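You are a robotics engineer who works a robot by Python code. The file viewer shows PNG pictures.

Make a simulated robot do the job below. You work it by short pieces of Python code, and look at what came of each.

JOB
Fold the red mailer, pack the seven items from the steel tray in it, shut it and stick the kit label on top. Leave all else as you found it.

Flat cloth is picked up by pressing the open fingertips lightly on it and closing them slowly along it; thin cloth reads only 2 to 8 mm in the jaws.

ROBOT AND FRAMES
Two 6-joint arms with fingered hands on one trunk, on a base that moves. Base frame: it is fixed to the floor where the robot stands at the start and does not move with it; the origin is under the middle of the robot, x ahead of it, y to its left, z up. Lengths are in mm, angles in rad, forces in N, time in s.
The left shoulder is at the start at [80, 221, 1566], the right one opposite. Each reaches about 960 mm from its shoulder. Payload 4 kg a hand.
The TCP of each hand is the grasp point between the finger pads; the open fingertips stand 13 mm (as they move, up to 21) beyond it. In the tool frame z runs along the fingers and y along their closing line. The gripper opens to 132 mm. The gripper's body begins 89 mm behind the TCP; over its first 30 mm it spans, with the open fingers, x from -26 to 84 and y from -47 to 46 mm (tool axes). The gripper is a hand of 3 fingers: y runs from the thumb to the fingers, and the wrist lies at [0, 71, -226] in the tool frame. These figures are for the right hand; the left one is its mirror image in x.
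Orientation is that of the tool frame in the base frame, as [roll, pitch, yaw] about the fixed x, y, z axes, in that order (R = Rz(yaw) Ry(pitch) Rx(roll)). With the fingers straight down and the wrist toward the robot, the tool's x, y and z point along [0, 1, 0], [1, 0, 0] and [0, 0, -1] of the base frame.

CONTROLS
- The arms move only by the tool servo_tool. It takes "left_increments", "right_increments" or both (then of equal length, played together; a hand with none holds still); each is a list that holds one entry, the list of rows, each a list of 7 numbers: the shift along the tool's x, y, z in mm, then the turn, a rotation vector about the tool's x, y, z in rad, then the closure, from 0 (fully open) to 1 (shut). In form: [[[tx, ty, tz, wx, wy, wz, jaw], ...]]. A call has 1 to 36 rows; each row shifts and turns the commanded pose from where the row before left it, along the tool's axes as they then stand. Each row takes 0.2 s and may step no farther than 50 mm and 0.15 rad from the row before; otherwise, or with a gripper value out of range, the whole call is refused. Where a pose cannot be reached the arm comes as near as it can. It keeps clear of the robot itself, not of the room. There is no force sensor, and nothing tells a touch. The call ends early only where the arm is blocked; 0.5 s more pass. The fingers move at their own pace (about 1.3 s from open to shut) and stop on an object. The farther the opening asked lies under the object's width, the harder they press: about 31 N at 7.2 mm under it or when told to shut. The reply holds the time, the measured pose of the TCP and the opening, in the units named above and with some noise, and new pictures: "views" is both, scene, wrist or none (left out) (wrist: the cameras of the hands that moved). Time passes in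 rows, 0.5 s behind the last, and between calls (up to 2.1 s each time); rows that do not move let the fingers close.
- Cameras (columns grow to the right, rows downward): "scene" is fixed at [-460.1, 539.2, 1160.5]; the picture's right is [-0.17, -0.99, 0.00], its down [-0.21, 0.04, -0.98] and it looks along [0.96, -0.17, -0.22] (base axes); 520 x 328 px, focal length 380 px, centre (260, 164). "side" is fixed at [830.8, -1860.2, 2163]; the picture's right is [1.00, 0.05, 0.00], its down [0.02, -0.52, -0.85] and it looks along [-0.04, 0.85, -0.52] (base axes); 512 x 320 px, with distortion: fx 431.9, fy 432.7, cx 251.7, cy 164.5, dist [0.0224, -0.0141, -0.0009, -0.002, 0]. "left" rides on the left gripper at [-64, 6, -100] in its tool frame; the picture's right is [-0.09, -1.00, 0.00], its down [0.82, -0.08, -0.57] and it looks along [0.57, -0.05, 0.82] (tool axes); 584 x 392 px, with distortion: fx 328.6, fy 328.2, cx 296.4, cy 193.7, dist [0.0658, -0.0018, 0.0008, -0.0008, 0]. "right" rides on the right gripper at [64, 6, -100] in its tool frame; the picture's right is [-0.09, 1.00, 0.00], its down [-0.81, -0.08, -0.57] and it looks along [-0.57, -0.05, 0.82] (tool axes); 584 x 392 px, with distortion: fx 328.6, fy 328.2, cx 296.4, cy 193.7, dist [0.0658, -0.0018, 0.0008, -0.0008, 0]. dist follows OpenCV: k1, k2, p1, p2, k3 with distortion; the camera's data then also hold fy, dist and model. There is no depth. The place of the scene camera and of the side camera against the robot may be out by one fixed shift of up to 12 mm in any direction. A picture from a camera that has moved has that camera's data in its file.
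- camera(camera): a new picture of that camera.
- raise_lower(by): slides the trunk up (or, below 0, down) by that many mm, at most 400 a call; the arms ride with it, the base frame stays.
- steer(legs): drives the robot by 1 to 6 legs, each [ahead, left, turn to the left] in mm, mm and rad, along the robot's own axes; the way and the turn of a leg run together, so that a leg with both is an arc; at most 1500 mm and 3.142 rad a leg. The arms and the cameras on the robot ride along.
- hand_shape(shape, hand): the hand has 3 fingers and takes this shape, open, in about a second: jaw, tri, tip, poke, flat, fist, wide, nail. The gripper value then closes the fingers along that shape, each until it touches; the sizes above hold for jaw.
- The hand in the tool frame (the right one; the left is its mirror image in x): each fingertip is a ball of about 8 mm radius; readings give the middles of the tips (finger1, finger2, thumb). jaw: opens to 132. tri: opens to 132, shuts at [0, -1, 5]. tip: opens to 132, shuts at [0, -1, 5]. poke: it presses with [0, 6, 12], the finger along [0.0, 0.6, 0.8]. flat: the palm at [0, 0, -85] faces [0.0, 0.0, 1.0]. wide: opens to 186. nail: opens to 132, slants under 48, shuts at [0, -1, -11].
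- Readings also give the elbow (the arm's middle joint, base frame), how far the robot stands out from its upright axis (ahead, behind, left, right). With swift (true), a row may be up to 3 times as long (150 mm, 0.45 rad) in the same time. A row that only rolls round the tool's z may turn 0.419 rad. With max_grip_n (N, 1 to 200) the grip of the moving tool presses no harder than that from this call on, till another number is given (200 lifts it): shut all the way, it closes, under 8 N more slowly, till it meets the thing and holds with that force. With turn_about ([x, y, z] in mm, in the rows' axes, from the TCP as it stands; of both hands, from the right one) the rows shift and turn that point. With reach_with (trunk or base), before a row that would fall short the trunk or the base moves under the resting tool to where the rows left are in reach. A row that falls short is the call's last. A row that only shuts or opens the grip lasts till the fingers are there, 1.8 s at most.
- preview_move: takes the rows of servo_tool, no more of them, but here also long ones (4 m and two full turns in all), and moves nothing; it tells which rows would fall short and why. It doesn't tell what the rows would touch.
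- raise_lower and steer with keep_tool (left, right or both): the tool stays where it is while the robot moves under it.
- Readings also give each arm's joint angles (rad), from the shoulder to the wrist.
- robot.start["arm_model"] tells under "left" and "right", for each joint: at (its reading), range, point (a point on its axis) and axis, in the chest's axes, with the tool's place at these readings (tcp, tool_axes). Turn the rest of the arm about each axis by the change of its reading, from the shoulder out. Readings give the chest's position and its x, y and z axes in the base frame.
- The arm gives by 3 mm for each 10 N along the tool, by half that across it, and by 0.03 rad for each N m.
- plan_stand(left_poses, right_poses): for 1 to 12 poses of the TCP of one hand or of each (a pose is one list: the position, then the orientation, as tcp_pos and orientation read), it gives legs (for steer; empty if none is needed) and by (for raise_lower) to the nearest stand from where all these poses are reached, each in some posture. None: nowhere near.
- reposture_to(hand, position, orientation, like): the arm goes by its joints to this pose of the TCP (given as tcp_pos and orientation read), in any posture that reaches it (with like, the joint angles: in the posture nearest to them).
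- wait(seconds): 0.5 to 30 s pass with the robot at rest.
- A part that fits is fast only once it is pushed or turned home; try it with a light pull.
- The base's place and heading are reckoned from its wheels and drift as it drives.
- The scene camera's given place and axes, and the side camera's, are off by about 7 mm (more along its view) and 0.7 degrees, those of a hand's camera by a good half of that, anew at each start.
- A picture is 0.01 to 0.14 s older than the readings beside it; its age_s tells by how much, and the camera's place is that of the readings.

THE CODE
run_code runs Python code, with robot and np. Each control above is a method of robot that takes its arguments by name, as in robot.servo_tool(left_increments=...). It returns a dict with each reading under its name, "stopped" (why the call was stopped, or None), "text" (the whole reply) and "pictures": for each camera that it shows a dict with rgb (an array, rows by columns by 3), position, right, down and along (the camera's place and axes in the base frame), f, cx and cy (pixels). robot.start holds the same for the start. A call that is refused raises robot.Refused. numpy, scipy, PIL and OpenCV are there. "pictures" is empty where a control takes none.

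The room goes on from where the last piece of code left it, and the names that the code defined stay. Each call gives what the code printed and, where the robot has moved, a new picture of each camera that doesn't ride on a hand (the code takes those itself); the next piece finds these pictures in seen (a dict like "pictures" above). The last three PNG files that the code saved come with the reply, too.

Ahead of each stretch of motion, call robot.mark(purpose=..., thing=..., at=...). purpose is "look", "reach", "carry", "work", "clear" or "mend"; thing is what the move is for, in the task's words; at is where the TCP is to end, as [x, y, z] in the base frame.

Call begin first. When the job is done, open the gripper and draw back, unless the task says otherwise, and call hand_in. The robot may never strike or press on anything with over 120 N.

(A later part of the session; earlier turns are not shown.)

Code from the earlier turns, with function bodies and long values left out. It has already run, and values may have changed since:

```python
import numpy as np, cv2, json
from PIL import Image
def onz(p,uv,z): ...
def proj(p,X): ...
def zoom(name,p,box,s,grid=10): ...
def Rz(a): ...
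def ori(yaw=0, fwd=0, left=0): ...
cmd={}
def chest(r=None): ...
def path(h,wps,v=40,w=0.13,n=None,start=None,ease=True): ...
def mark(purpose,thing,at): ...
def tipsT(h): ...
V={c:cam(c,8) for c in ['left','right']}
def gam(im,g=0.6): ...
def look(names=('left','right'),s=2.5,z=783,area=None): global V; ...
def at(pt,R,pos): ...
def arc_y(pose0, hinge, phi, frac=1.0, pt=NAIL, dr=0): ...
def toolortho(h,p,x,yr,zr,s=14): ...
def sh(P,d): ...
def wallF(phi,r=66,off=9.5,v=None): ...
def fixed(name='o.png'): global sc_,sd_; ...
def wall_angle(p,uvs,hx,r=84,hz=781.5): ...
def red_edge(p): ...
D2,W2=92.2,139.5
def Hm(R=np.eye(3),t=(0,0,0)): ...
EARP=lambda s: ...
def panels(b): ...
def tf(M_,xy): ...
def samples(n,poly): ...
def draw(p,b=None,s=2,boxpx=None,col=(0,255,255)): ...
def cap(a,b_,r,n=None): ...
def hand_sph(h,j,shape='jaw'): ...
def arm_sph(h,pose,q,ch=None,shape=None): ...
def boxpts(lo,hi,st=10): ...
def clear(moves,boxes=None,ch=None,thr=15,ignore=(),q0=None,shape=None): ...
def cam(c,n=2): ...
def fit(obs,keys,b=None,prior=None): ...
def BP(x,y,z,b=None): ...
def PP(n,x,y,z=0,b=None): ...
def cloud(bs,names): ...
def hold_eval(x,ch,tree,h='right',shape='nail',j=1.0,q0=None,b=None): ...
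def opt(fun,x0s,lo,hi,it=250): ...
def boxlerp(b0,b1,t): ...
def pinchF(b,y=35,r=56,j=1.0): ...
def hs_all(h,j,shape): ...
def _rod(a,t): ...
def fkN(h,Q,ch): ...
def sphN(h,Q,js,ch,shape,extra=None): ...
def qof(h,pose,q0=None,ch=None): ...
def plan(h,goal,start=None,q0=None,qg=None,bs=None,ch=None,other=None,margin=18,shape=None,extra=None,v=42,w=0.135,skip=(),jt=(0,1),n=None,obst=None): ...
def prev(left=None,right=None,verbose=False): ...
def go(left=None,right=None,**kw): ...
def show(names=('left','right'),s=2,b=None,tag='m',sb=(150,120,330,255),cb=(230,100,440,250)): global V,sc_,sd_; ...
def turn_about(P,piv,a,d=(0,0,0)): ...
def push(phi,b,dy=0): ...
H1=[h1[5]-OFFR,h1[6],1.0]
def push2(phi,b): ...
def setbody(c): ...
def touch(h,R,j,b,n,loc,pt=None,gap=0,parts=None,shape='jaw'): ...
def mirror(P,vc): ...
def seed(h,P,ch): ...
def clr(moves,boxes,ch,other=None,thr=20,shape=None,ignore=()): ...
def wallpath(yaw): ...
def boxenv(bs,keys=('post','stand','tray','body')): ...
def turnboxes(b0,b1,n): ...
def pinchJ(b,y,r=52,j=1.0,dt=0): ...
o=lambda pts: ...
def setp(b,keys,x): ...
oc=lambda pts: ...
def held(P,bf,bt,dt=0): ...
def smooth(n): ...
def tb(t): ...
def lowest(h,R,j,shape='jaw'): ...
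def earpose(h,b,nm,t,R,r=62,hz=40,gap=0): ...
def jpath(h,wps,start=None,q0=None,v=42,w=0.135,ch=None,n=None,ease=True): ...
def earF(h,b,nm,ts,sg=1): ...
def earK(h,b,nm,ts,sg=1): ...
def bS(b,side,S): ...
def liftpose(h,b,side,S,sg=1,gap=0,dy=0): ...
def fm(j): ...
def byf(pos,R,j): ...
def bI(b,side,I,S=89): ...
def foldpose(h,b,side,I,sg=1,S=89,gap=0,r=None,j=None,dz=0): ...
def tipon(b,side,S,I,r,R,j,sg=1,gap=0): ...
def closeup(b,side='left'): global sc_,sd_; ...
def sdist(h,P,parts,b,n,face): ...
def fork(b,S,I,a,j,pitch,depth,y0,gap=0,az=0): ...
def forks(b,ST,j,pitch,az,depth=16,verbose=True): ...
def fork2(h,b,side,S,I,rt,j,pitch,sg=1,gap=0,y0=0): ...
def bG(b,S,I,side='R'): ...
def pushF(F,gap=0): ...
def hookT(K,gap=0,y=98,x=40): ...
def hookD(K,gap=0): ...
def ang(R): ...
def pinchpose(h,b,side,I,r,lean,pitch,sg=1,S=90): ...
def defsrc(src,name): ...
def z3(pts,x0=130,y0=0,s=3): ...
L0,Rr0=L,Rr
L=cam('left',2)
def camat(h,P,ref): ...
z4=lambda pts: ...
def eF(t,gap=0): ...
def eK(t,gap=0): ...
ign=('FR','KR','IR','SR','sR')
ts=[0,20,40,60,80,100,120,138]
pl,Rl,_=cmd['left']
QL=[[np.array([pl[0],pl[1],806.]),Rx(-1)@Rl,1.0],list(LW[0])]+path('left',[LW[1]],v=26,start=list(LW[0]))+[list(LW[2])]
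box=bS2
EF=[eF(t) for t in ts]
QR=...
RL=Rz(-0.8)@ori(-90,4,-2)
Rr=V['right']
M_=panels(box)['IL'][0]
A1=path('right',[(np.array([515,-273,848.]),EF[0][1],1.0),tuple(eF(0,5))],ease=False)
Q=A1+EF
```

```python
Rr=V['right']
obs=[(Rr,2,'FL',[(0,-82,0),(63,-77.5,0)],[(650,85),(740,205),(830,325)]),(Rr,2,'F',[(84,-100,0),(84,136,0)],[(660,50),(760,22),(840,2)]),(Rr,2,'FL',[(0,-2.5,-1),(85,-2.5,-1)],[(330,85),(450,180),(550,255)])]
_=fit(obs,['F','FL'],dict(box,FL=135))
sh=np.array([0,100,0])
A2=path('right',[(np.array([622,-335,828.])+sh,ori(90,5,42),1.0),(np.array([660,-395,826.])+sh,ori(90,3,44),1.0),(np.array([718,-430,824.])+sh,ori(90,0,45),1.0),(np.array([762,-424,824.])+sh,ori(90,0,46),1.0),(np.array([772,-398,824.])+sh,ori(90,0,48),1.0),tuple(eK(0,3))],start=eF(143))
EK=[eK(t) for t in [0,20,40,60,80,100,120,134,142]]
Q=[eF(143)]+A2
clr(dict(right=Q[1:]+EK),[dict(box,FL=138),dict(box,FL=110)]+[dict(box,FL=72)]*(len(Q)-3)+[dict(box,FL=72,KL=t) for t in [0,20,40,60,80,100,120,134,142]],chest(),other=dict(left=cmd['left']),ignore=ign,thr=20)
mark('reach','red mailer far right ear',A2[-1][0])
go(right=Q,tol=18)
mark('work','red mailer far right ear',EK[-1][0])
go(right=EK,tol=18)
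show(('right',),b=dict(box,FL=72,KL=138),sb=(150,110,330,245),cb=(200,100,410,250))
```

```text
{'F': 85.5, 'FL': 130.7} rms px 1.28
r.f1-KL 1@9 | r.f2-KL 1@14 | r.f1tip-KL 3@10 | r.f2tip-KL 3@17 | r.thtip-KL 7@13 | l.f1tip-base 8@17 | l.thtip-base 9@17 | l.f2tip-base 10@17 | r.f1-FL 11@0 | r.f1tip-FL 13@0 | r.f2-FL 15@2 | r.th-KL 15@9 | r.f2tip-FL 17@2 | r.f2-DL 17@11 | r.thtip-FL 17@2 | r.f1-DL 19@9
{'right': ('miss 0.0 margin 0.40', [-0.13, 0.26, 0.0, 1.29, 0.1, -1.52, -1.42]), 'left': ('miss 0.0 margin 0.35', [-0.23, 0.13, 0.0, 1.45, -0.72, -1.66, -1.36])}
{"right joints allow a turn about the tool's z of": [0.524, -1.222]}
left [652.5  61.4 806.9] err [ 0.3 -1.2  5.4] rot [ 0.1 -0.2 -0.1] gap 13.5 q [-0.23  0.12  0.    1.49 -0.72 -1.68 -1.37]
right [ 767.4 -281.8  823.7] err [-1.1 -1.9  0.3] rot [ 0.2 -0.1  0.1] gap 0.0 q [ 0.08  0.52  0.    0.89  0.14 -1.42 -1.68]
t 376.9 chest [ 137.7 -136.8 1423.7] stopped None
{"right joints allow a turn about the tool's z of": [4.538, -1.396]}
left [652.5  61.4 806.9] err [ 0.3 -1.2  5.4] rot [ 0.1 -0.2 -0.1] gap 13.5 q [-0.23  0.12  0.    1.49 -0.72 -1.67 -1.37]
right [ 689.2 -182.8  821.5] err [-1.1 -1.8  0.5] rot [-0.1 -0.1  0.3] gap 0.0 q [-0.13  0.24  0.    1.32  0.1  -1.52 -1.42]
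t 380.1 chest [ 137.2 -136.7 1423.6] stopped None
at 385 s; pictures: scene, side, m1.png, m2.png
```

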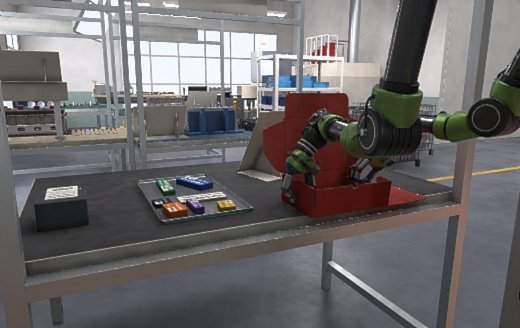

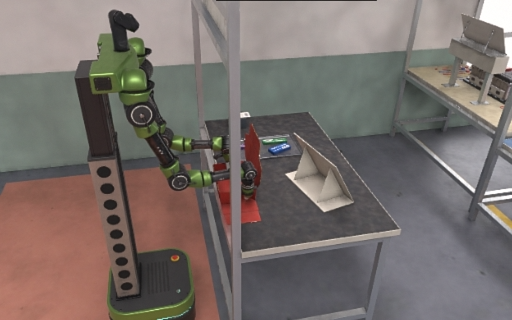

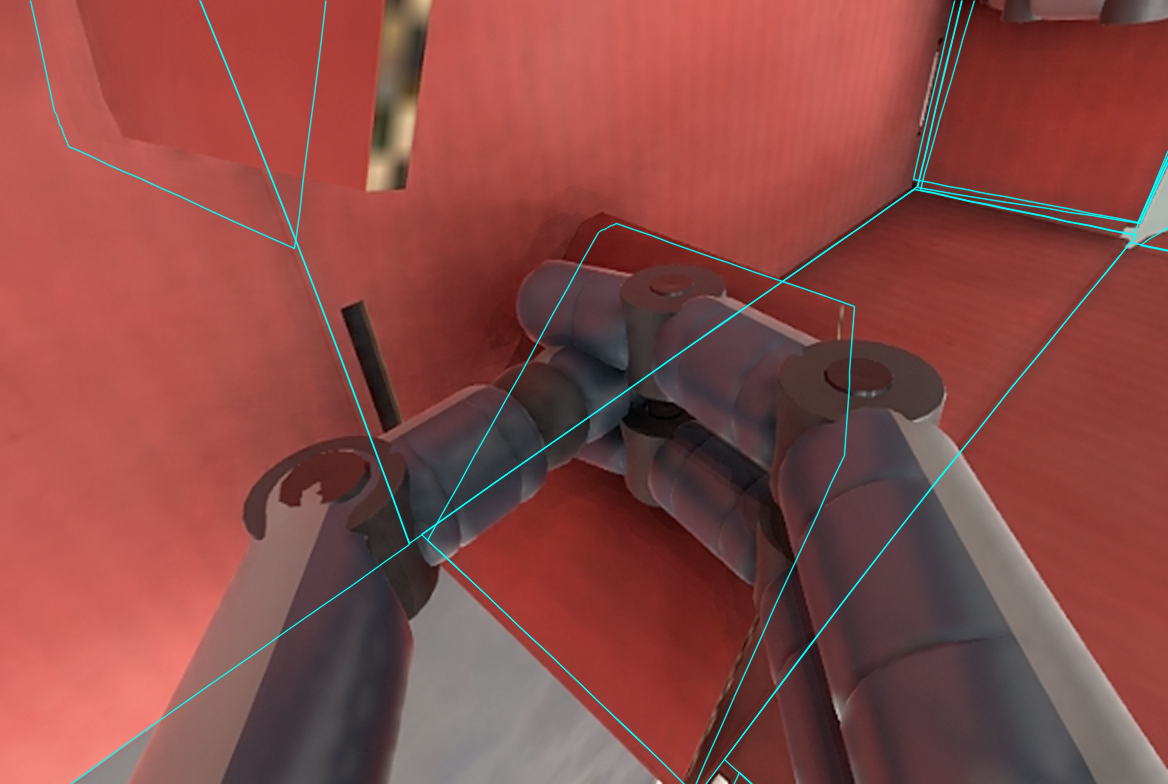

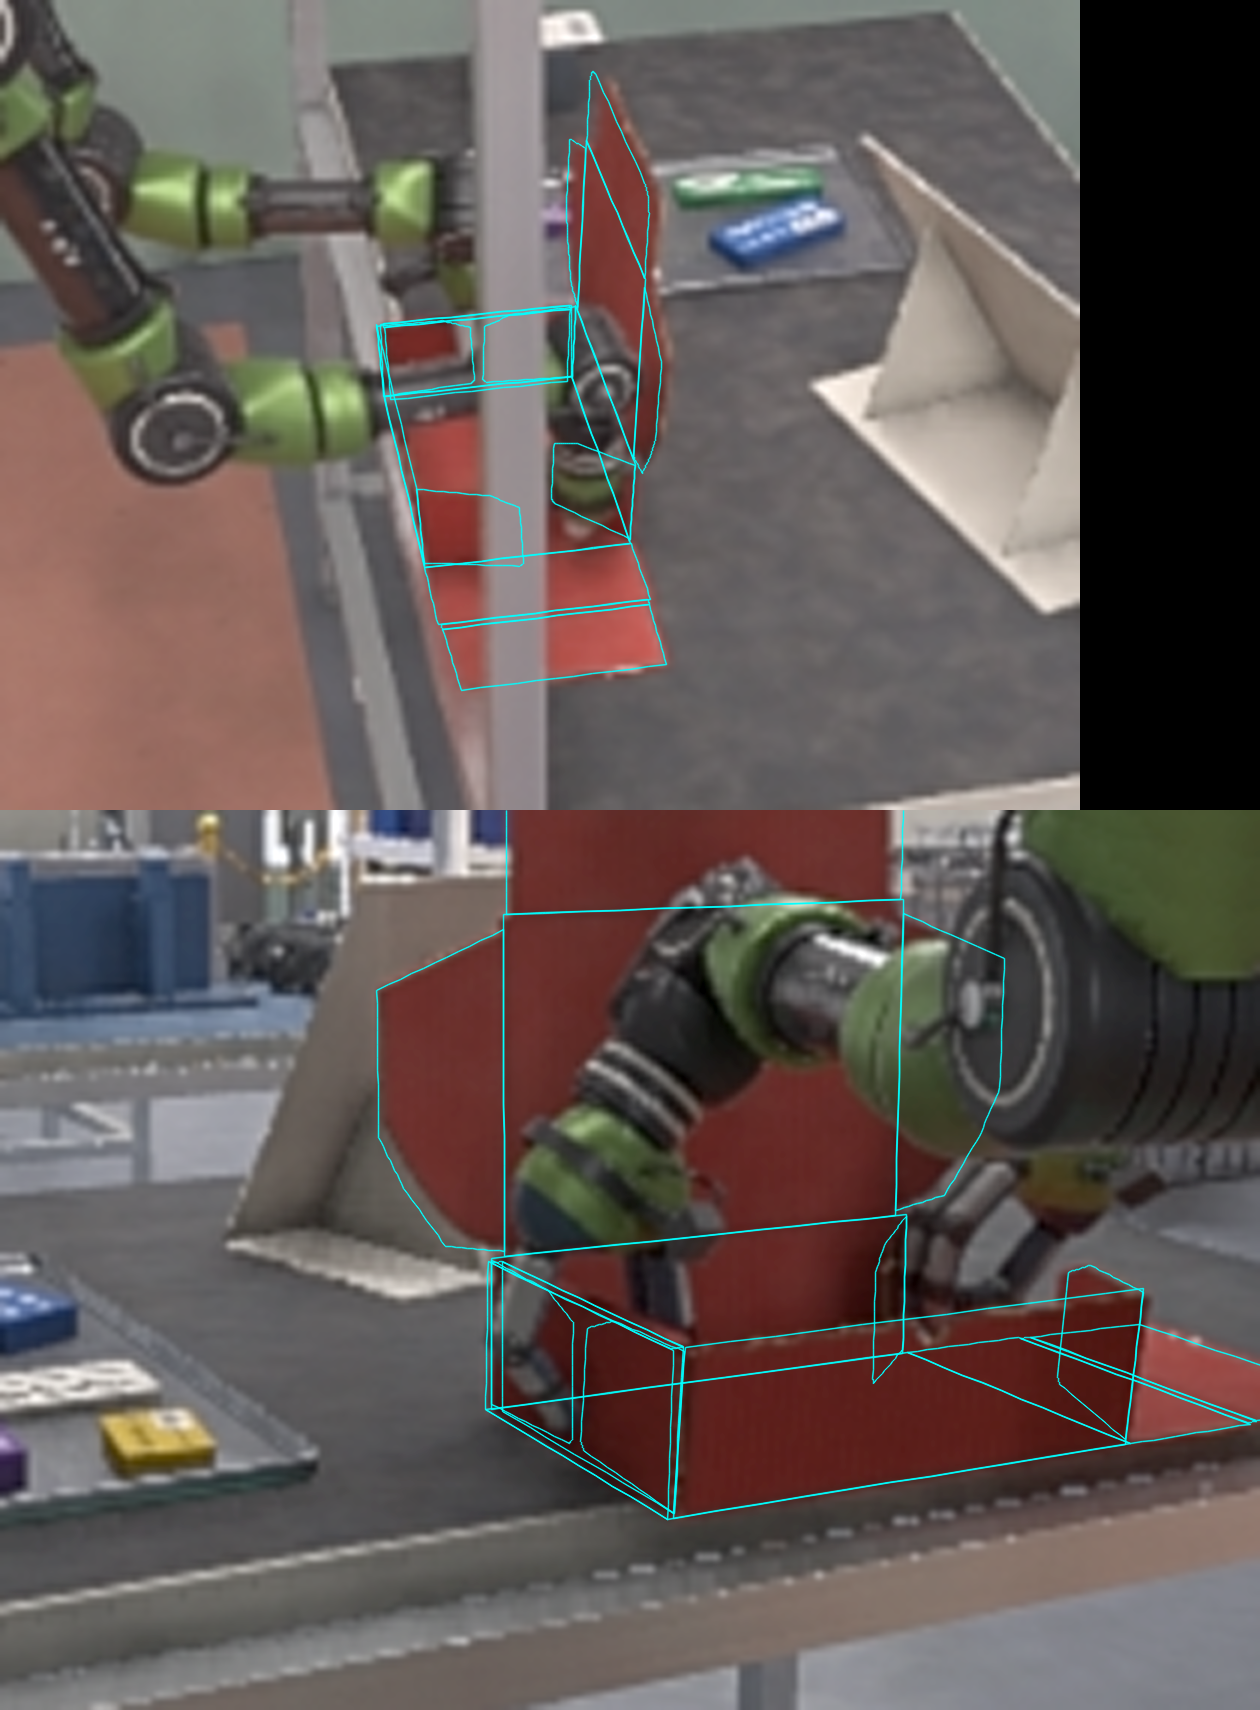

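```python
Rr=V['right']
obs=[(Rr,2,'FL',[(88.5,-66,-1)],[(367,191)]),(Rr,2,'FL',[(88.5,-6,-1)],[(122,137)]),(Rr,2,'FL',[(85,-2.5,-1)],[(105,100)]),(Rr,2,'KL',[(88.5,6,-1)],[(603,212)]),(Rr,2,'KL',[(88.5,6,-1),(88.5,66,-1)],[(700,247),(780,277)])]
bq=fit(obs,['F','FL','KL'],dict(box,FL=75,KL=138))
box=dict(box,F=86,K=87.5,FL=76,KL=76)
RPr=ori(105,22,32); PPr=np.array([628,-352,798.])
B1=path('right',[(np.array([682,-232,822.]),ori(90,2,46),1.0),(np.array([668,-295,824.]),ori(94,8,42),1.0),(PPr+[6,8,16],RPr,1.0),(PPr,RPr,1.0)])
print(len(B1),lowest('right',[PPr,RPr,1.0]) if 'lowest' in globals() else '')
clr(dict(right=B1),[dict(box,KL=112),dict(box,KL=85),box],chest(),other=dict(left=cmd['left']),ignore=ign,thr=22)
pl=cmd['left'][0]; RL=Rz(-0.8)@ori(-90,4,0)
H0=byf(np.array([648,-258,900.]),RL,0.0); H1=byf(np.array([648,-258,835.]),RL,0.0); H2=byf(np.array([648,-228,806.]),RL,0.0); H3=byf(np.array([648,-202,794.]),RL,0.0)
C0=[[np.array([pl[0],pl[1],808.]),cmd['left'][1],0.7]]
C1=path('left',[(np.array([652,60,850.]),RL,0.6),(np.array([651,40,897.]),RL,0.5),(np.array([650,-70,915.]),RL,0.1),(H0[0]+[0,14,6],RL,0.0),tuple(H1)],start=C0[0])
C2=path('left',[tuple(H2),tuple(H3)],start=H1,v=22)
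print(len(C1),len(C2))
clr(dict(left=C0+C1),[box],chest(),other=dict(right=[PPr,RPr,1.0]),thr=22)
clr(dict(left=C2),[dict(box,FL=t,KL=t) for t in (76,80,92,102,105)],chest(),other=dict(right=[PPr,RPr,1.0]),thr=22)
for P in C1+C2: print(P[0].round(0),round(P[2],2))
```

```text
{'F': 83.2, 'FL': 75.1, 'KL': 135.2} rms px 1.8
Traceback (most recent call last):
  File "code169", line 7, in <module>
    print(len(B1),lowest('right',[PPr,RPr,1.0]) if 'lowest' in globals() else '')
                  ~~~~~~^^^^^^^^^^^^^^^^^^^^^^^
TypeError: lowest() missing 1 required positional argument: 'j'
at 385 s; pictures: none, as the robot has not moved
```

```python
box=dict(box,F=84.5)
print(len(B1),lowest('right',RPr,1.0))
clr(dict(right=B1),[dict(box,KL=112),dict(box,KL=85),box],chest(),other=dict(left=cmd['left']),ignore=ign,thr=22)
pl=cmd['left'][0]; RL=Rz(-0.8)@ori(-90,4,0); uE=646.5
H0=byf(np.array([uE,-258,900.]),RL,0.0); H1=byf(np.array([uE,-258,840.]),RL,0.0); H2=byf(np.array([uE,-228,806.]),RL,0.0); H3=byf(np.array([uE,-202,794.]),RL,0.0)
C0=[[np.array([pl[0],pl[1],808.]),cmd['left'][1],0.7]]
C1=path('left',[(np.array([652,60,850.]),RL,0.6),(np.array([651,40,897.]),RL,0.5),(np.array([650,-70,915.]),RL,0.1),(H0[0]+[0,14,6],RL,0.0),tuple(H1)],start=C0[0])
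C2=path('left',[tuple(H2),tuple(H3)],start=H1,v=22)
print(len(C1),len(C2))
clr(dict(left=C0+C1),[box],chest(),other=dict(right=[PPr,RPr,1.0]),thr=22)
clr(dict(left=C2),[dict(box,FL=t,KL=t) for t in (76,80,92,102,105)],chest(),other=dict(right=[PPr,RPr,1.0]),thr=22)
for P in C1+C2: print(P[0].round(0),round(P[2],2))
```

```text
8 [ -9.86   2.01 -15.76]
r.f2-KL -7@0 | r.f2tip-KL -5@0 | r.thtip-KL -1@0 | r.f1-KL 0@0 | r.f1tip-IL 1@7 | r.f1tip-KL 2@0 | r.thtip-IL 5@7 | l.f1tip-base 8@7 | r.th-IL 8@7 | l.thtip-base 9@7 | r.th-table 9@7 | l.f2tip-base 10@7 | r.f2tip-IL 12@7 | r.th-KL 17@0 | r.f1-IL 18@7 | r.f1-table 18@7 | l.f1-base 20@0 | l.f1-table 21@7
{'right': ('miss 0.0 margin 0.47', [0.14, -0.16, 0.0, 1.72, -0.14, -1.08, -1.66]), 'left': ('miss 0.0 margin 0.35', [-0.23, 0.13, 0.0, 1.45, -0.72, -1.66, -1.36])}
11 5
r.f1tip-IL 1@0 | r.thtip-IL 5@0 | r.th-IL 8@0 | r.th-table 9@11 | l.f1tip-base 12@0 | r.f2tip-IL 12@11 | l.f2tip-base 14@0 | l.f1tip-IR 15@0 | l.f2tip-IR 15@0 | l.f1-FL 16@11 | l.f1tip-FL 17@11 | l.f2tip-KL 18@11 | l.f2-KL 18@11 | l.thtip-SR 18@0 | r.f1-IL 18@11 | r.f1-table 18@0 | l.f1tip-FR 19@0 | l.f2tip-KR 19@0 | l.thtip-KR 21@0 | l.thtip-sR 21@2
{'left': ('miss 28.9 margin 0.00', [-0.68, 0.44, 0.0, 1.14, -0.62, -1.95, -1.0]), 'right': ('miss 0.0 margin 0.84', [0.14, -0.16, 0.0, 1.72, -0.14, -1.08, -1.66])}
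l.f1-FL -10@4 | l.f2-KL -5@4 | r.f1tip-IL 1@0 | l.f1tip-base 4@4 | l.f1tip-FL 4@4 | l.f2tip-KL 5@4 | l.thtip-base 5@4 | r.thtip-IL 5@0 | l.f2tip-base 6@4 | l.f1tip-SL 7@3 | l.f2tip-SL 8@3 | l.f2-FL 8@4 | r.th-IL 8@0 | r.th-table 9@4 | r.f2tip-IL 12@4 | l.f1-KL 15@4 | l.f2tip-FL 15@4 | l.f1tip-KL 16@1 | r.f1-IL 18@4 | r.f1-table 18@0
{'left': ('miss 0.0 margin 0.08', [-0.59, 0.35, 0.0, 1.14, -0.62, -1.83, -1.02]), 'right': ('miss 0.0 margin 0.84', [0.14, -0.16, 0.0, 1.72, -0.14, -1.08, -1.66])}
[652.  62. 827.] 0.66
[652.  57. 865.] 0.57
[651.  40. 897.] 0.5
[651.  11. 907.] 0.37
[650. -29. 913.] 0.23
[650. -70. 915.] 0.1
[ 649. -113.  914.] 0.06
[ 648. -153.  913.] 0.03
[ 647. -173.  907.] 0.0
[ 647. -182.  870.] 0.0
[ 647. -184.  845.] 0.0
[ 647. -178.  837.] 0.0
[ 647. -167.  822.] 0.0
[ 647. -153.  811.] 0.0
[ 647. -137.  802.] 0.0
[ 647. -128.  799.] 0.0
at 385 s; pictures: none, as the robot has not moved
```

```python
hs=hand_sph('left',0.0,'jaw'); print(hs['f1tip'].round(0).tolist(),hs['f1'].round(0).tolist())
def earat(P,nm,b):
    f=lambda t: sdist('left',P,('f1tip','f1','f2tip','f2'),dict(b,**{nm:t}),nm,-1)
    tt=np.arange(70,140,1.); d=np.array([f(t) for t in tt]); k=np.where(d>0)[0]; k=[i for i in k if i==0 or d[i-1]<=0]
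    return tt[k[0]] if k else None
for lean,fwd,vf in [(0,4,-202),(0,4,-205),(5,4,-205),(8,4,-205)]:
    P=byf(np.array([uE,vf,791.]),Rz(-0.8)@ori(-90,fwd,lean),0.0); a_,b_=earat(P,'FL',box),earat(P,'KL',box)
    bb=dict(box,FL=a_,KL=b_); print(lean,vf,a_,b_,PP('FL',88.5,-66,0,bb).round(0),PP('KL',88.5,66,0,bb).round(0),seed('left',P,chest()).round(2))
print(BP(0,W2,0).round(1))
```

```text
[[-12.0, 74.0, 5.0, 8.0], [-12.0, 74.0, 1.0, 8.0], [-12.0, 74.0, -4.0, 8.0], [-12.0, 74.0, -8.0, 8.0], [-12.0, 74.0, -13.0, 8.0], [-12.0, 74.0, -17.0, 8.0]] [[-12.0, 74.0, -17.0, 10.0], [-12.0, 74.0, -23.0, 10.0], [-12.0, 73.0, -28.0, 10.0], [-12.0, 72.0, -34.0, 10.0], [-12.0, 71.0, -40.0, 10.0], [-12.0, 71.0, -45.0, 10.0], [-12.0, 70.0, -51.0, 10.0], [-12.0, 70.0, -51.0, 12.0], [-12.0, 65.0, -56.0, 12.0], [-12.0, 60.0, -60.0, 12.0], [-12.0, 56.0, -65.0, 12.0], [-12.0, 51.0, -69.0, 12.0], [-12.0, 46.0, -74.0, 12.0], [-12.0, 41.0, -79.0, 12.0], [-12.0, 37.0, -83.0, 12.0], [-12.0, 32.0, -88.0, 12.0]]
0 -202 118.0 112.0 [ 627. -169.  854.] [ 661. -178.  851.] [-0.59  0.36  0.    1.13 -0.62 -1.82 -1.02]
0 -205 117.0 110.0 [ 628. -170.  855.] [ 660. -180.  851.] [-0.6   0.36  0.    1.12 -0.62 -1.82 -1.01]
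5 -205 112.0 106.0 [ 631. -177.  855.] [ 658. -186.  851.] [-0.63  0.4   0.    1.06 -0.69 -1.87 -1.  ]
8 -205 109.0 104.0 [ 633. -181.  855.] [ 657. -189.  851.] [-0.65  0.43  0.    1.02 -0.72 -1.89 -0.99]
[ 647.4 -214.   780.5]
at 385 s; pictures: none, as the robot has not moved
```

```python
def RLf(f,l): return Rz(-0.8)@ori(-90,f,l)
H3=byf(np.array([uE,-212,812.]),RLf(4,-8),0.0); th=H3[0]+H3[1]@np.array([0,-75,4.]); H3[0]=H3[0]+[0,0,790.3-th[2]]
print(H3[0].round(1),th.round(1),earat(H3,'FL',box),earat(H3,'KL',box))
H0=byf(np.array([uE,-250,902.]),RLf(14,-10),0.0); H1=byf(np.array([uE,-256,845.]),RLf(8,-8),0.0); H2=byf(np.array([uE,-235,824.]),RLf(5,-8),0.0)
C1=path('left',[(np.array([652,60,850.]),RLf(6,0),0.6),(np.array([651,40,897.]),RLf(10,-2),0.5),(np.array([648,-70,915.]),RLf(14,-8),0.1),tuple(H0),tuple(H1)],start=C0[0])
C2=path('left',[tuple(H2),(H3[0]+[0,0,3],H3[1],0.0)],start=H1,v=20)
clr(dict(left=C0+C1),[box],chest(),other=dict(right=[PPr,RPr,1.0]),thr=20)
clr(dict(left=C2),[dict(box,FL=t,KL=t) for t in (76,80,92,100,100)],chest(),other=dict(right=[PPr,RPr,1.0]),thr=20)
B2=B1+[[PPr+[0,0,-4],RPr,1.0]]
mark('reach','red mailer right wall',B2[-1][0])
go(right=B2,tol=18); print(tipsT('right').round(1))
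show(('right',),b=box,sb=(150,110,330,245),cb=(200,100,410,250))
```

```text
[ 647.2 -137.5  804.7] [648.5 -63.8 792.2] 107.0 103.0
r.f1tip-IL 1@0 | r.thtip-IL 5@0 | r.th-IL 8@0 | r.th-table 9@11 | l.f1tip-base 12@0 | r.f2tip-IL 12@11 | l.f1-FL 13@11 | l.f1tip-FL 14@11 | l.f2tip-base 14@0 | l.f1tip-IR 15@0 | l.f2tip-KL 15@11 | l.f2tip-IR 15@0 | l.f2-KL 16@11 | l.thtip-SR 18@0 | r.f1-IL 18@11 | r.f1-table 18@0 | l.f1tip-FR 19@0 | l.f2tip-KR 19@0
{'left': ('miss 0.0 margin 0.05', [-0.65, 0.34, 0.0, 1.3, -0.54, -1.87, -0.98]), 'right': ('miss 0.0 margin 0.84', [0.14, -0.16, 0.0, 1.72, -0.14, -1.08, -1.66])}
l.f1-FL -6@2 | l.f2-KL -4@1 | l.f2tip-KL -1@1 | l.f1tip-FL 0@1 | r.f1tip-IL 1@0 | l.thtip-base 3@3 | r.thtip-IL 5@0 | r.th-IL 8@0 | l.f2-FL 9@2 | r.th-table 9@3 | l.f1-KL 12@2 | l.f2tip-FL 12@2 | r.f2tip-IL 12@3 | l.f1tip-KL 14@2 | r.f1-IL 18@3 | r.f1-table 18@0
{'left': ('miss 0.0 margin 0.16', [-0.56, 0.31, 0.0, 1.26, -0.52, -1.8, -1.06]), 'right': ('miss 0.0 margin 0.84', [0.14, -0.16, 0.0, 1.72, -0.14, -1.08, -1.66])}
{"right joints allow a turn about the tool's z of": [5.236, -0.873]}
left [653.3  60.4 807.8] err [ 1.1 -2.2  6.3] rot [ 0.1 -0.3 -0.1] gap 13.5 q [-0.23  0.12  0.    1.48 -0.72 -1.67 -1.37]
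right [ 628.3 -352.   799.7] err [ 0.3 -0.   5.7] rot [ 0.3 -0.4  0.3] gap 0.0 q [ 0.14 -0.17  0.    1.74 -0.12 -1.07 -1.67]
t 388.4 chest [ 135.2 -135.  1423.7] stopped None
[[ 619.  -354.5  791.9]
 [ 640.6 -355.8  801.1]
 [ 626.7 -348.   802.9]]
at 394 s; pictures: scene, side, m1.png, m2.png
```

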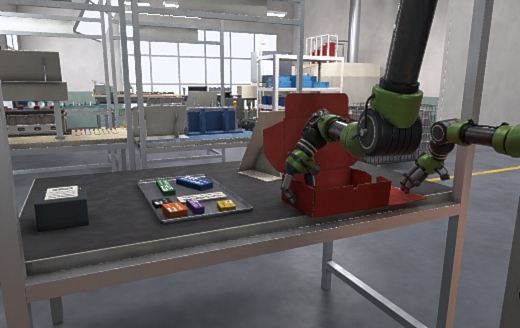

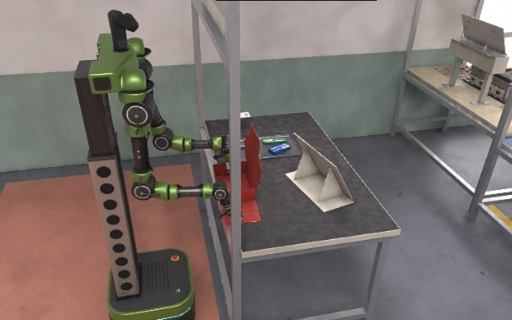

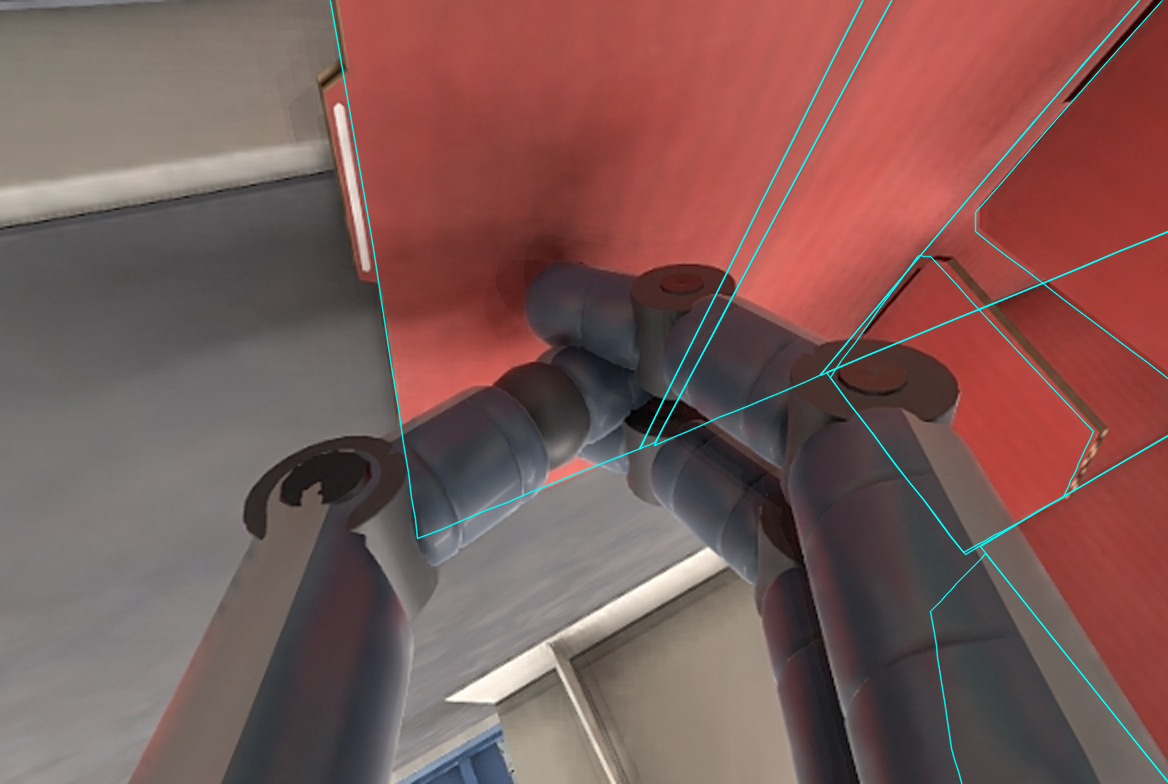

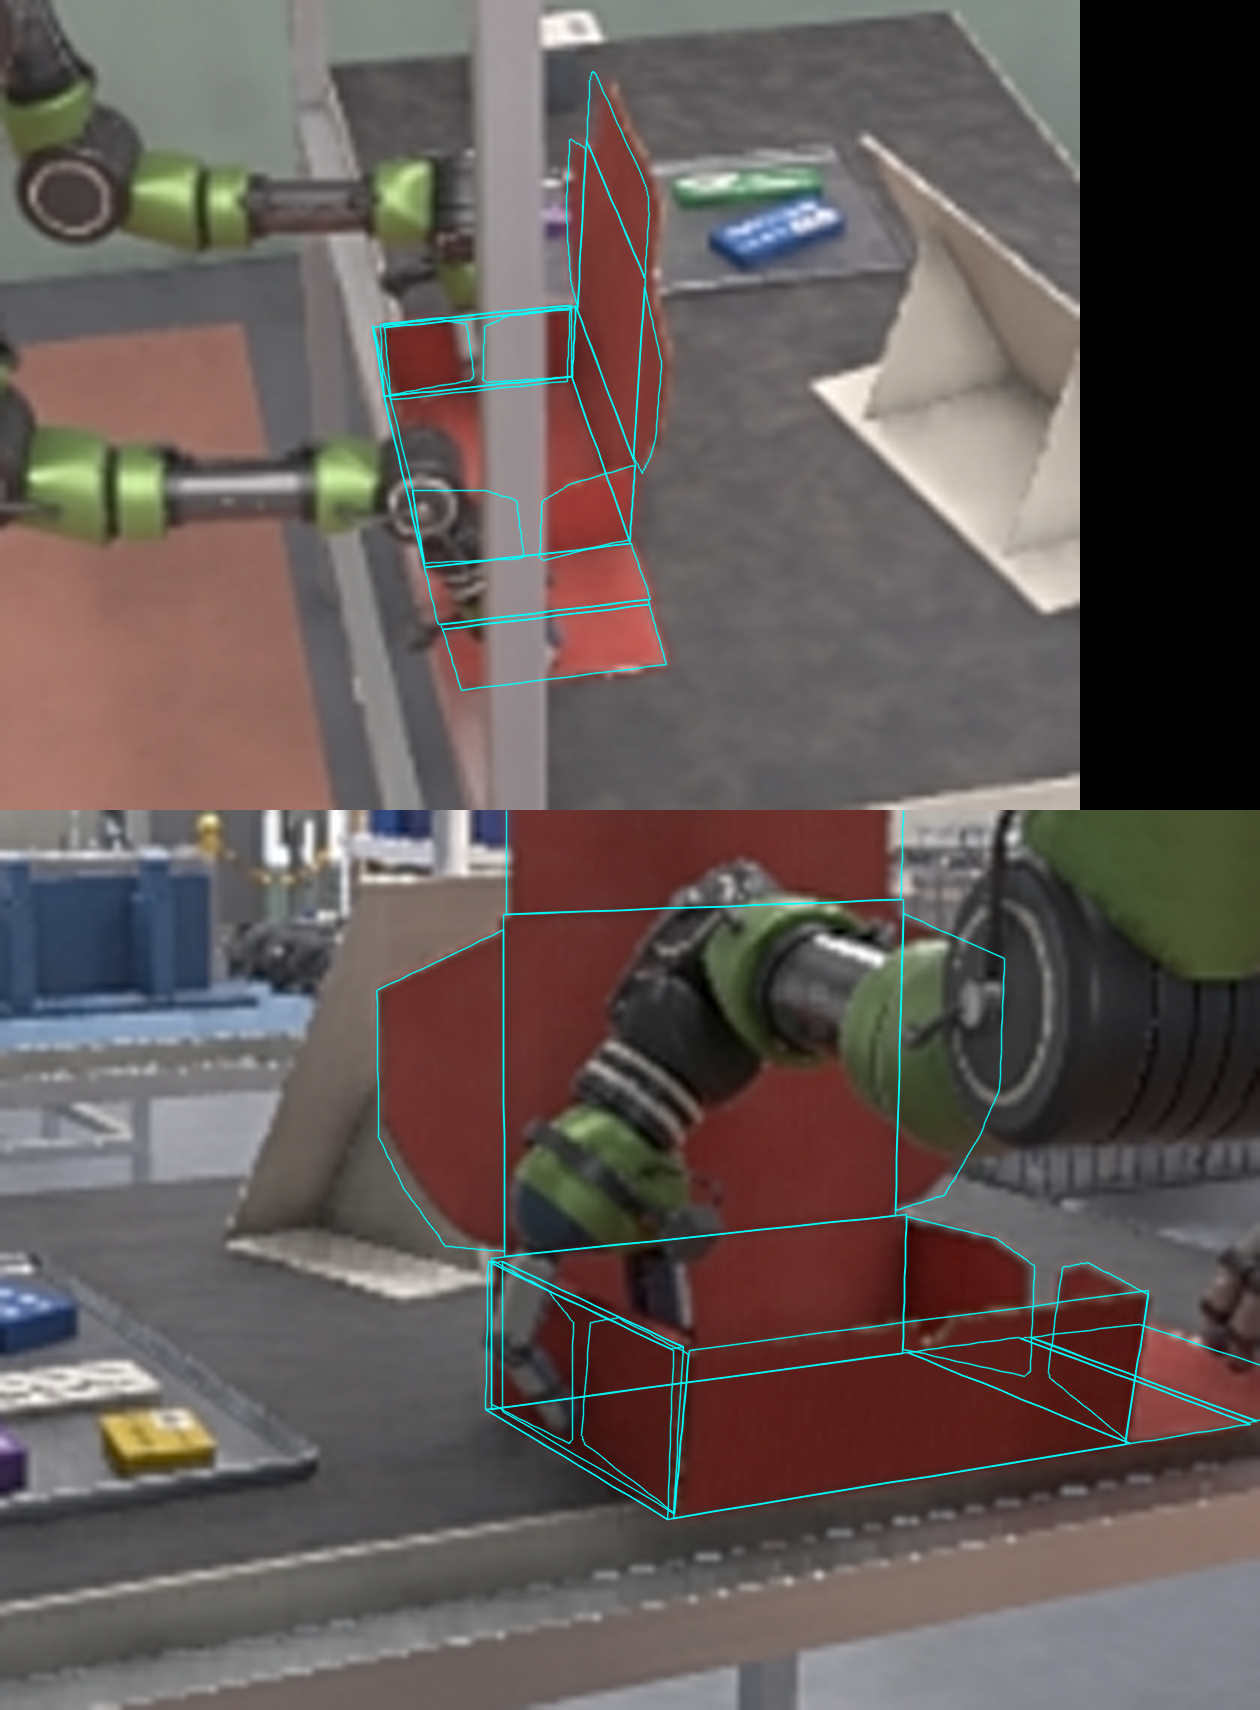

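```python
Ln=cam('left',3)
def prof(p,vc,z=866,du=(600,640)):
    us=np.arange(du[0],du[1],0.25); vs=np.arange(-12,12,0.05)
    U,Vv=np.meshgrid(us,vs,indexing='ij'); sl=np.tan(np.radians(-1.0))
    X_=np.c_[U.ravel(),(vc+Vv+(U-650)*sl).ravel(),np.full(U.size,z)]; uv=proj(p,X_).astype(np.float32)
    im=cv2.remap(p['rgb'],uv[:,0].reshape(U.shape),uv[:,1].reshape(U.shape),cv2.INTER_CUBIC); return vs,im
ims=[]
for nm,p,vc in (('L0',L0,-37.5),('L+5',L,-38.5),('now',Ln,61)):
    vs,im=prof(p,vc,du=(592,632)); print(nm,(p['position']-[0,vc,0]).round(1))
    g=im.astype(float)[:,:,0]; g=(g-np.percentile(g,5))/(np.percentile(g,98)-np.percentile(g,5)); g=np.clip(g*255,0,255).astype(np.uint8)
    ims.append(cv2.resize(np.dstack([g]*3),None,fx=2.5,fy=2.5,interpolation=cv2.INTER_CUBIC))
im=np.vstack(ims).copy()
for v in range(-12,12,2): cv2.putText(im,str(v),(int((v+12)*50),12),0,0.5,(255,255,0),1); cv2.line(im,(int((v+12)*50),0),(int((v+12)*50),6),(255,255,0),1)
Image.fromarray(im).save('z1.png')
```

```text
L0 [586.3  -5.7 894.2]
L+5 [584.7 -13.3 891.2]
now [586.6  -7.2 891.4]
at 397 s; pictures: z1.png
```

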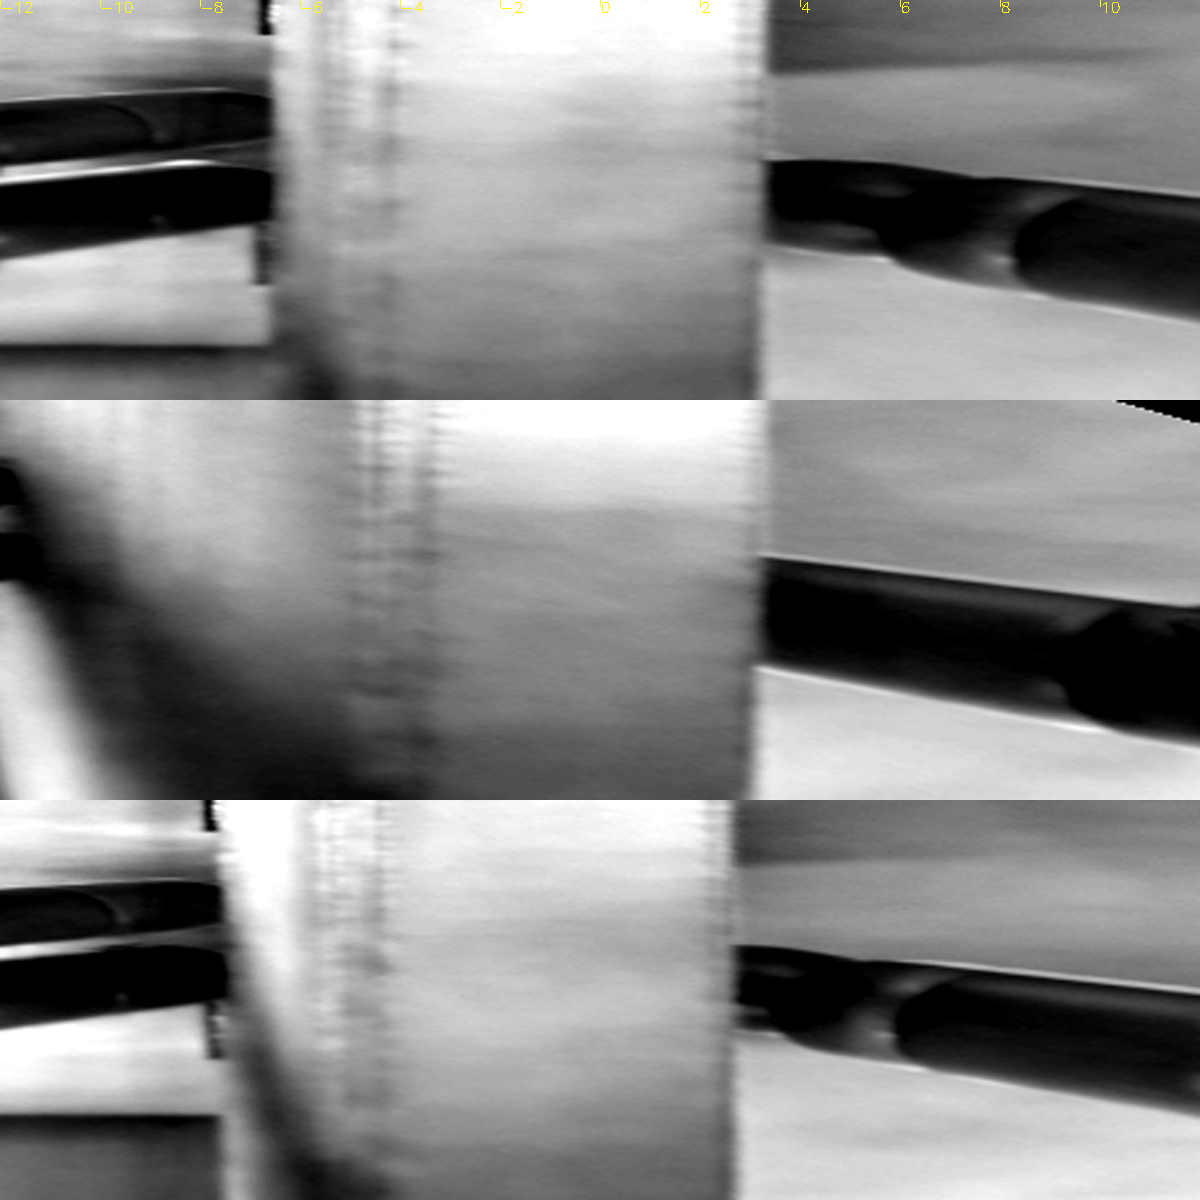

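```python
def strip(p,vc,u0,u1,z=783.5,w=5,res=0.05):
    us=np.arange(u0,u1,res); vs=np.arange(-w,w,res); U,Vv=np.meshgrid(us,vs); sl=np.tan(np.radians(-1.0))
    X_=np.c_[U.ravel(),(vc+Vv+(U-650)*sl).ravel(),np.full(U.size,z)]; uv=proj(p,X_).astype(np.float32)
    im=gam(cv2.remap(p['rgb'],uv[:,0].reshape(U.shape),uv[:,1].reshape(U.shape),cv2.INTER_CUBIC),0.7).copy()
    for u in range(int(u0),int(u1)):
        x=int((u-u0)/res); cv2.line(im,(x,0),(x,6),(255,255,0),1)
        if u%2==0: cv2.putText(im,str(u),(x-12,20),0,0.4,(255,255,0),1)
    return im
Ln=cam('left',6)
Image.fromarray(np.vstack([np.hstack([strip(p,vc,604,626),strip(p,vc,700,728)]) for p,vc in ((L0,-42),(L,-42.5),(Ln,56.5))])).save('z1.png')
```

```text
at 402 s; pictures: z1.png
```

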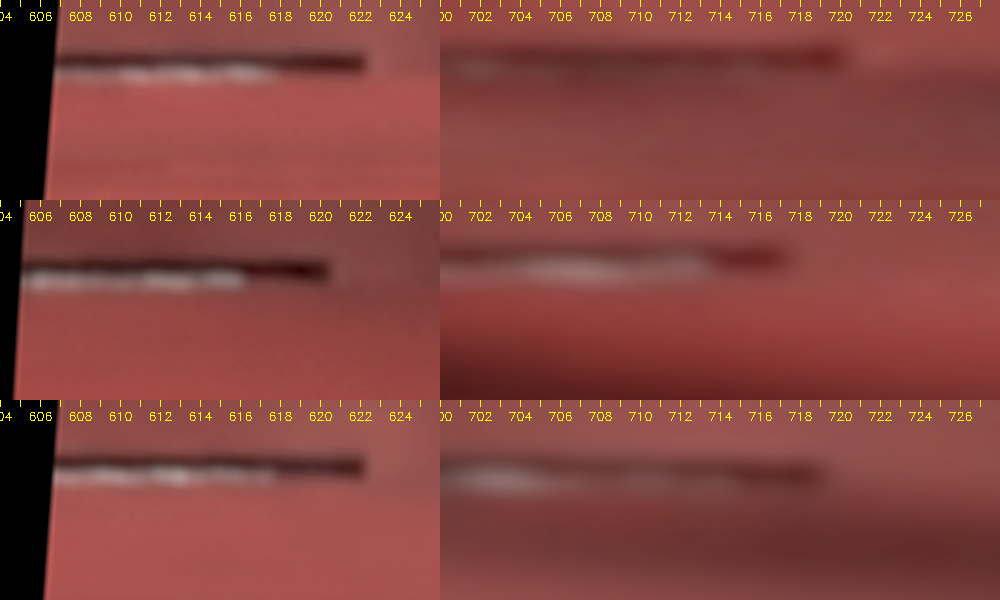

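```python
mark('clear','red mailer left wall',np.array([652,62,830]))
Q=[[np.array([pl[0],pl[1],807.5]),cmd['left'][1],0.68],[np.array([pl[0],pl[1]-5,826.]),RLf(5,1),0.62]]
go(left=Q,tol=18)
L2=cam('left',4); print(L2['position'].round(1))
Image.fromarray(np.vstack([np.hstack([strip(p,vc,604,626),strip(p,vc,700,728)]) for p,vc in ((Ln,56.5),(L2,56.5))])).save('z1.png')
Image.fromarray(gam(zoom(None,L2,(0,0,584,392),2,0),0.8)).save('z2.png')
```

```text
{"left joints allow a turn about the tool's z of": [1.396, -0.524]}
left [652.4  56.3 826.7] err [ 0.1 -1.3  0.7] rot [ 0.   0.  -0.3] gap 50.6 q [-0.24  0.12  0.    1.54 -0.72 -1.72 -1.41]
right [ 628.4 -351.7  799.6] err [0.4 0.3 5.6] rot [ 0.2 -0.2  0.1] gap 0.0 q [ 0.14 -0.17  0.    1.74 -0.13 -1.08 -1.67]
t 404.6 chest [ 136.2 -134.4 1423.5] stopped None
[586.1  49.7 911.4]
at 407 s; pictures: scene, side, z1.png, z2.png
```

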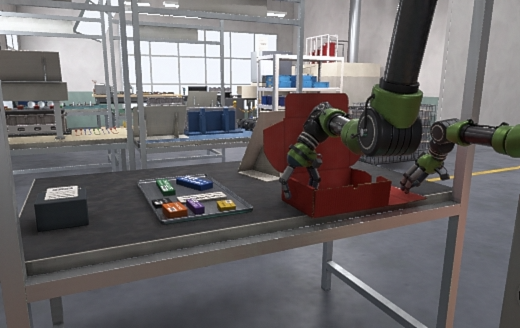

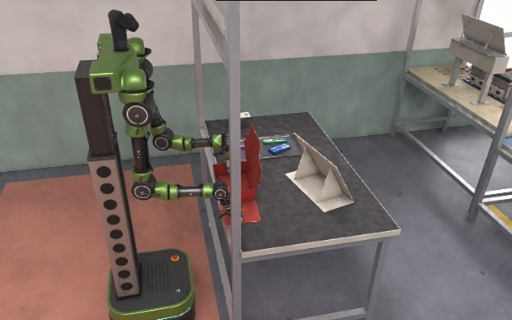

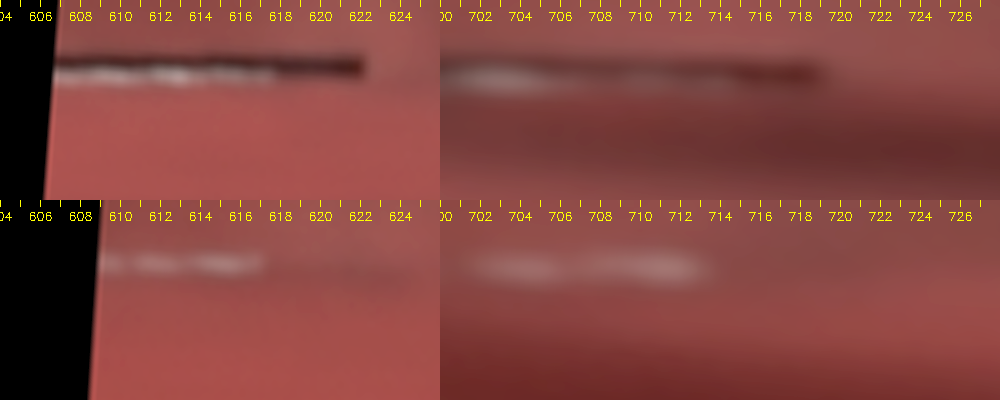

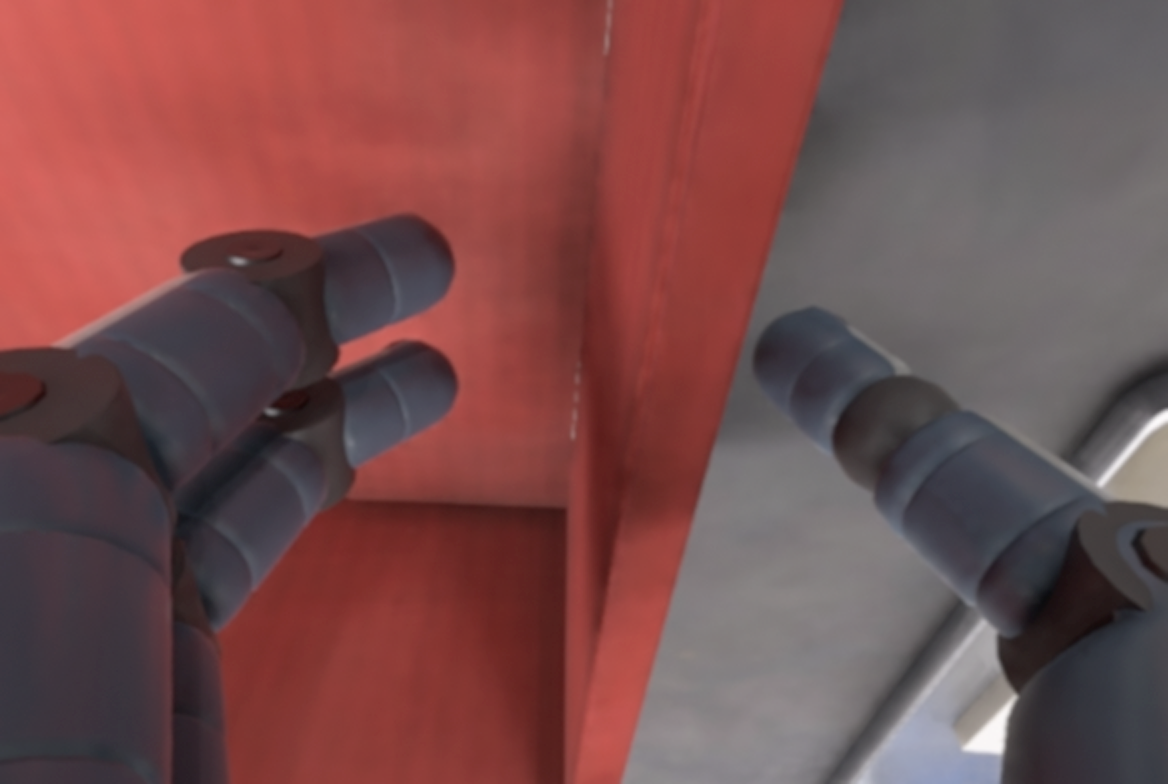

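```python
for nm,pts in (('dash',[(712,20),(668,270),(630,490)]),('outer',[(840,10),(760,290),(672,610)])):
    print(nm,[onz(L2,np.array(q)/2-.5,867.5).round(1).tolist() for q in pts])
print(tipsT('left').round(1))
def thm(j): return np.array([0,-(9+66*(1-j)),4.])
def byt(pos,R,j): return [at(thm(j),R,pos),R,j]
Rt=RLf(8,0); jt=0.2
T1=byt(np.array([650,58.5,884.]),Rt,jt)
Q=path('left',[(np.array([651,52,872.]),RLf(7,0),0.5),(np.array([651,30,894.]),Rt,0.33),(T1[0]+[0,4,6],Rt,jt),tuple(T1)])
clr(dict(left=Q),[box],chest(),other=dict(right=cmd['right']),thr=16); print(len(Q),T1[0])
```

```text
dash [[594.5, 57.6, 867.5], [611.1, 57.5, 867.5], [636.5, 57.2, 867.5]]
outer [[593.7, 65.0, 867.5], [612.5, 64.8, 867.5], [658.1, 64.5, 867.5]]
[[640.   23.7 820.3]
 [664.   23.3 822.4]
 [653.9  89.9 824.3]]
r.f1tip-IL -3@0 | r.thtip-IL 2@4 | r.th-IL 4@0 | r.th-table 5@4 | r.f2tip-IL 8@4 | l.thtip-sR 11@4 | l.thtip-IR 11@4 | l.thtip-SR 12@4 | r.f1-IL 14@4 | r.f1-table 14@0
{'left': ('miss 0.0 margin 0.11', [-0.38, 0.15, 0.0, 1.68, -0.74, -1.9, -1.38]), 'right': ('miss 0.0 margin 0.86', [0.14, -0.16, 0.0, 1.7, -0.13, -1.07, -1.67])}
5 [648.58  -3.29 887.96]
at 407 s; pictures: none, as the robot has not moved
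```

```python
T1=byt(np.array([650,60.0,882.]),Rt,jt)
Q=path('left',[(np.array([651,52,872.]),RLf(7,0),0.5),(np.array([651,30,894.]),Rt,0.3),(T1[0]+[0,3,7],Rt,jt),tuple(T1)])
mark('work','red mailer left wall tabs',T1[0]+[0,0,-13])
go(left=Q,tol=18); La=cam('left',4); print(tipsT('left').round(1))
go(left=[[T1[0]+[0,0,-d],Rt,jt] for d in (6,10,14)],tol=18); Lb=cam('left',4); print(tipsT('left').round(1))
Image.fromarray(np.vstack([strip(p,56.5,600,730,res=0.1,w=8) for p in (La,Lb)])).save('z1.png')
Image.fromarray(gam(zoom(None,Lb,(0,0,584,392),2,0),0.8)).save('z2.png')
```

```text
{"left joints allow a turn about the tool's z of": [1.571, -0.175]}
left [648.3  -1.9 884.8] err [-0.3 -0.1 -1.2] rot [ 0.1 -0.2 -0.4] gap 106.1 q [-0.38  0.14  0.    1.7  -0.74 -1.89 -1.38]
right [ 628.6 -351.6  799.4] err [0.6 0.4 5.4] rot [ 0.2 -0.2  0.1] gap 0.0 q [ 0.14 -0.17  0.    1.74 -0.13 -1.08 -1.67]
t 410.1 chest [ 136.2 -134.4 1423.5] stopped None
[[636.4 -62.8 876.4]
 [659.7 -63.4 881.8]
 [650.   59.1 881. ]]
{"left joints allow a turn about the tool's z of": [1.571, -0.175]}
left [649.7  -2.5 875. ] err [ 1.1 -0.7  3. ] rot [ 1.  -0.4 -0.4] gap 106.4 q [-0.39  0.14  0.    1.66 -0.75 -1.87 -1.36]
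right [ 628.5 -351.9  799.6] err [0.5 0.1 5.6] rot [ 0.3 -0.4 -0. ] gap 0.0 q [ 0.14 -0.17  0.    1.74 -0.13 -1.08 -1.67]
t 414.5 chest [ 136.  -134.3 1424.6] stopped None
[[637.9 -63.3 865.7]
 [661.1 -64.  871.1]
 [651.5  60.5 872.5]]
at 417 s; pictures: scene, side, z1.png, z2.png
```

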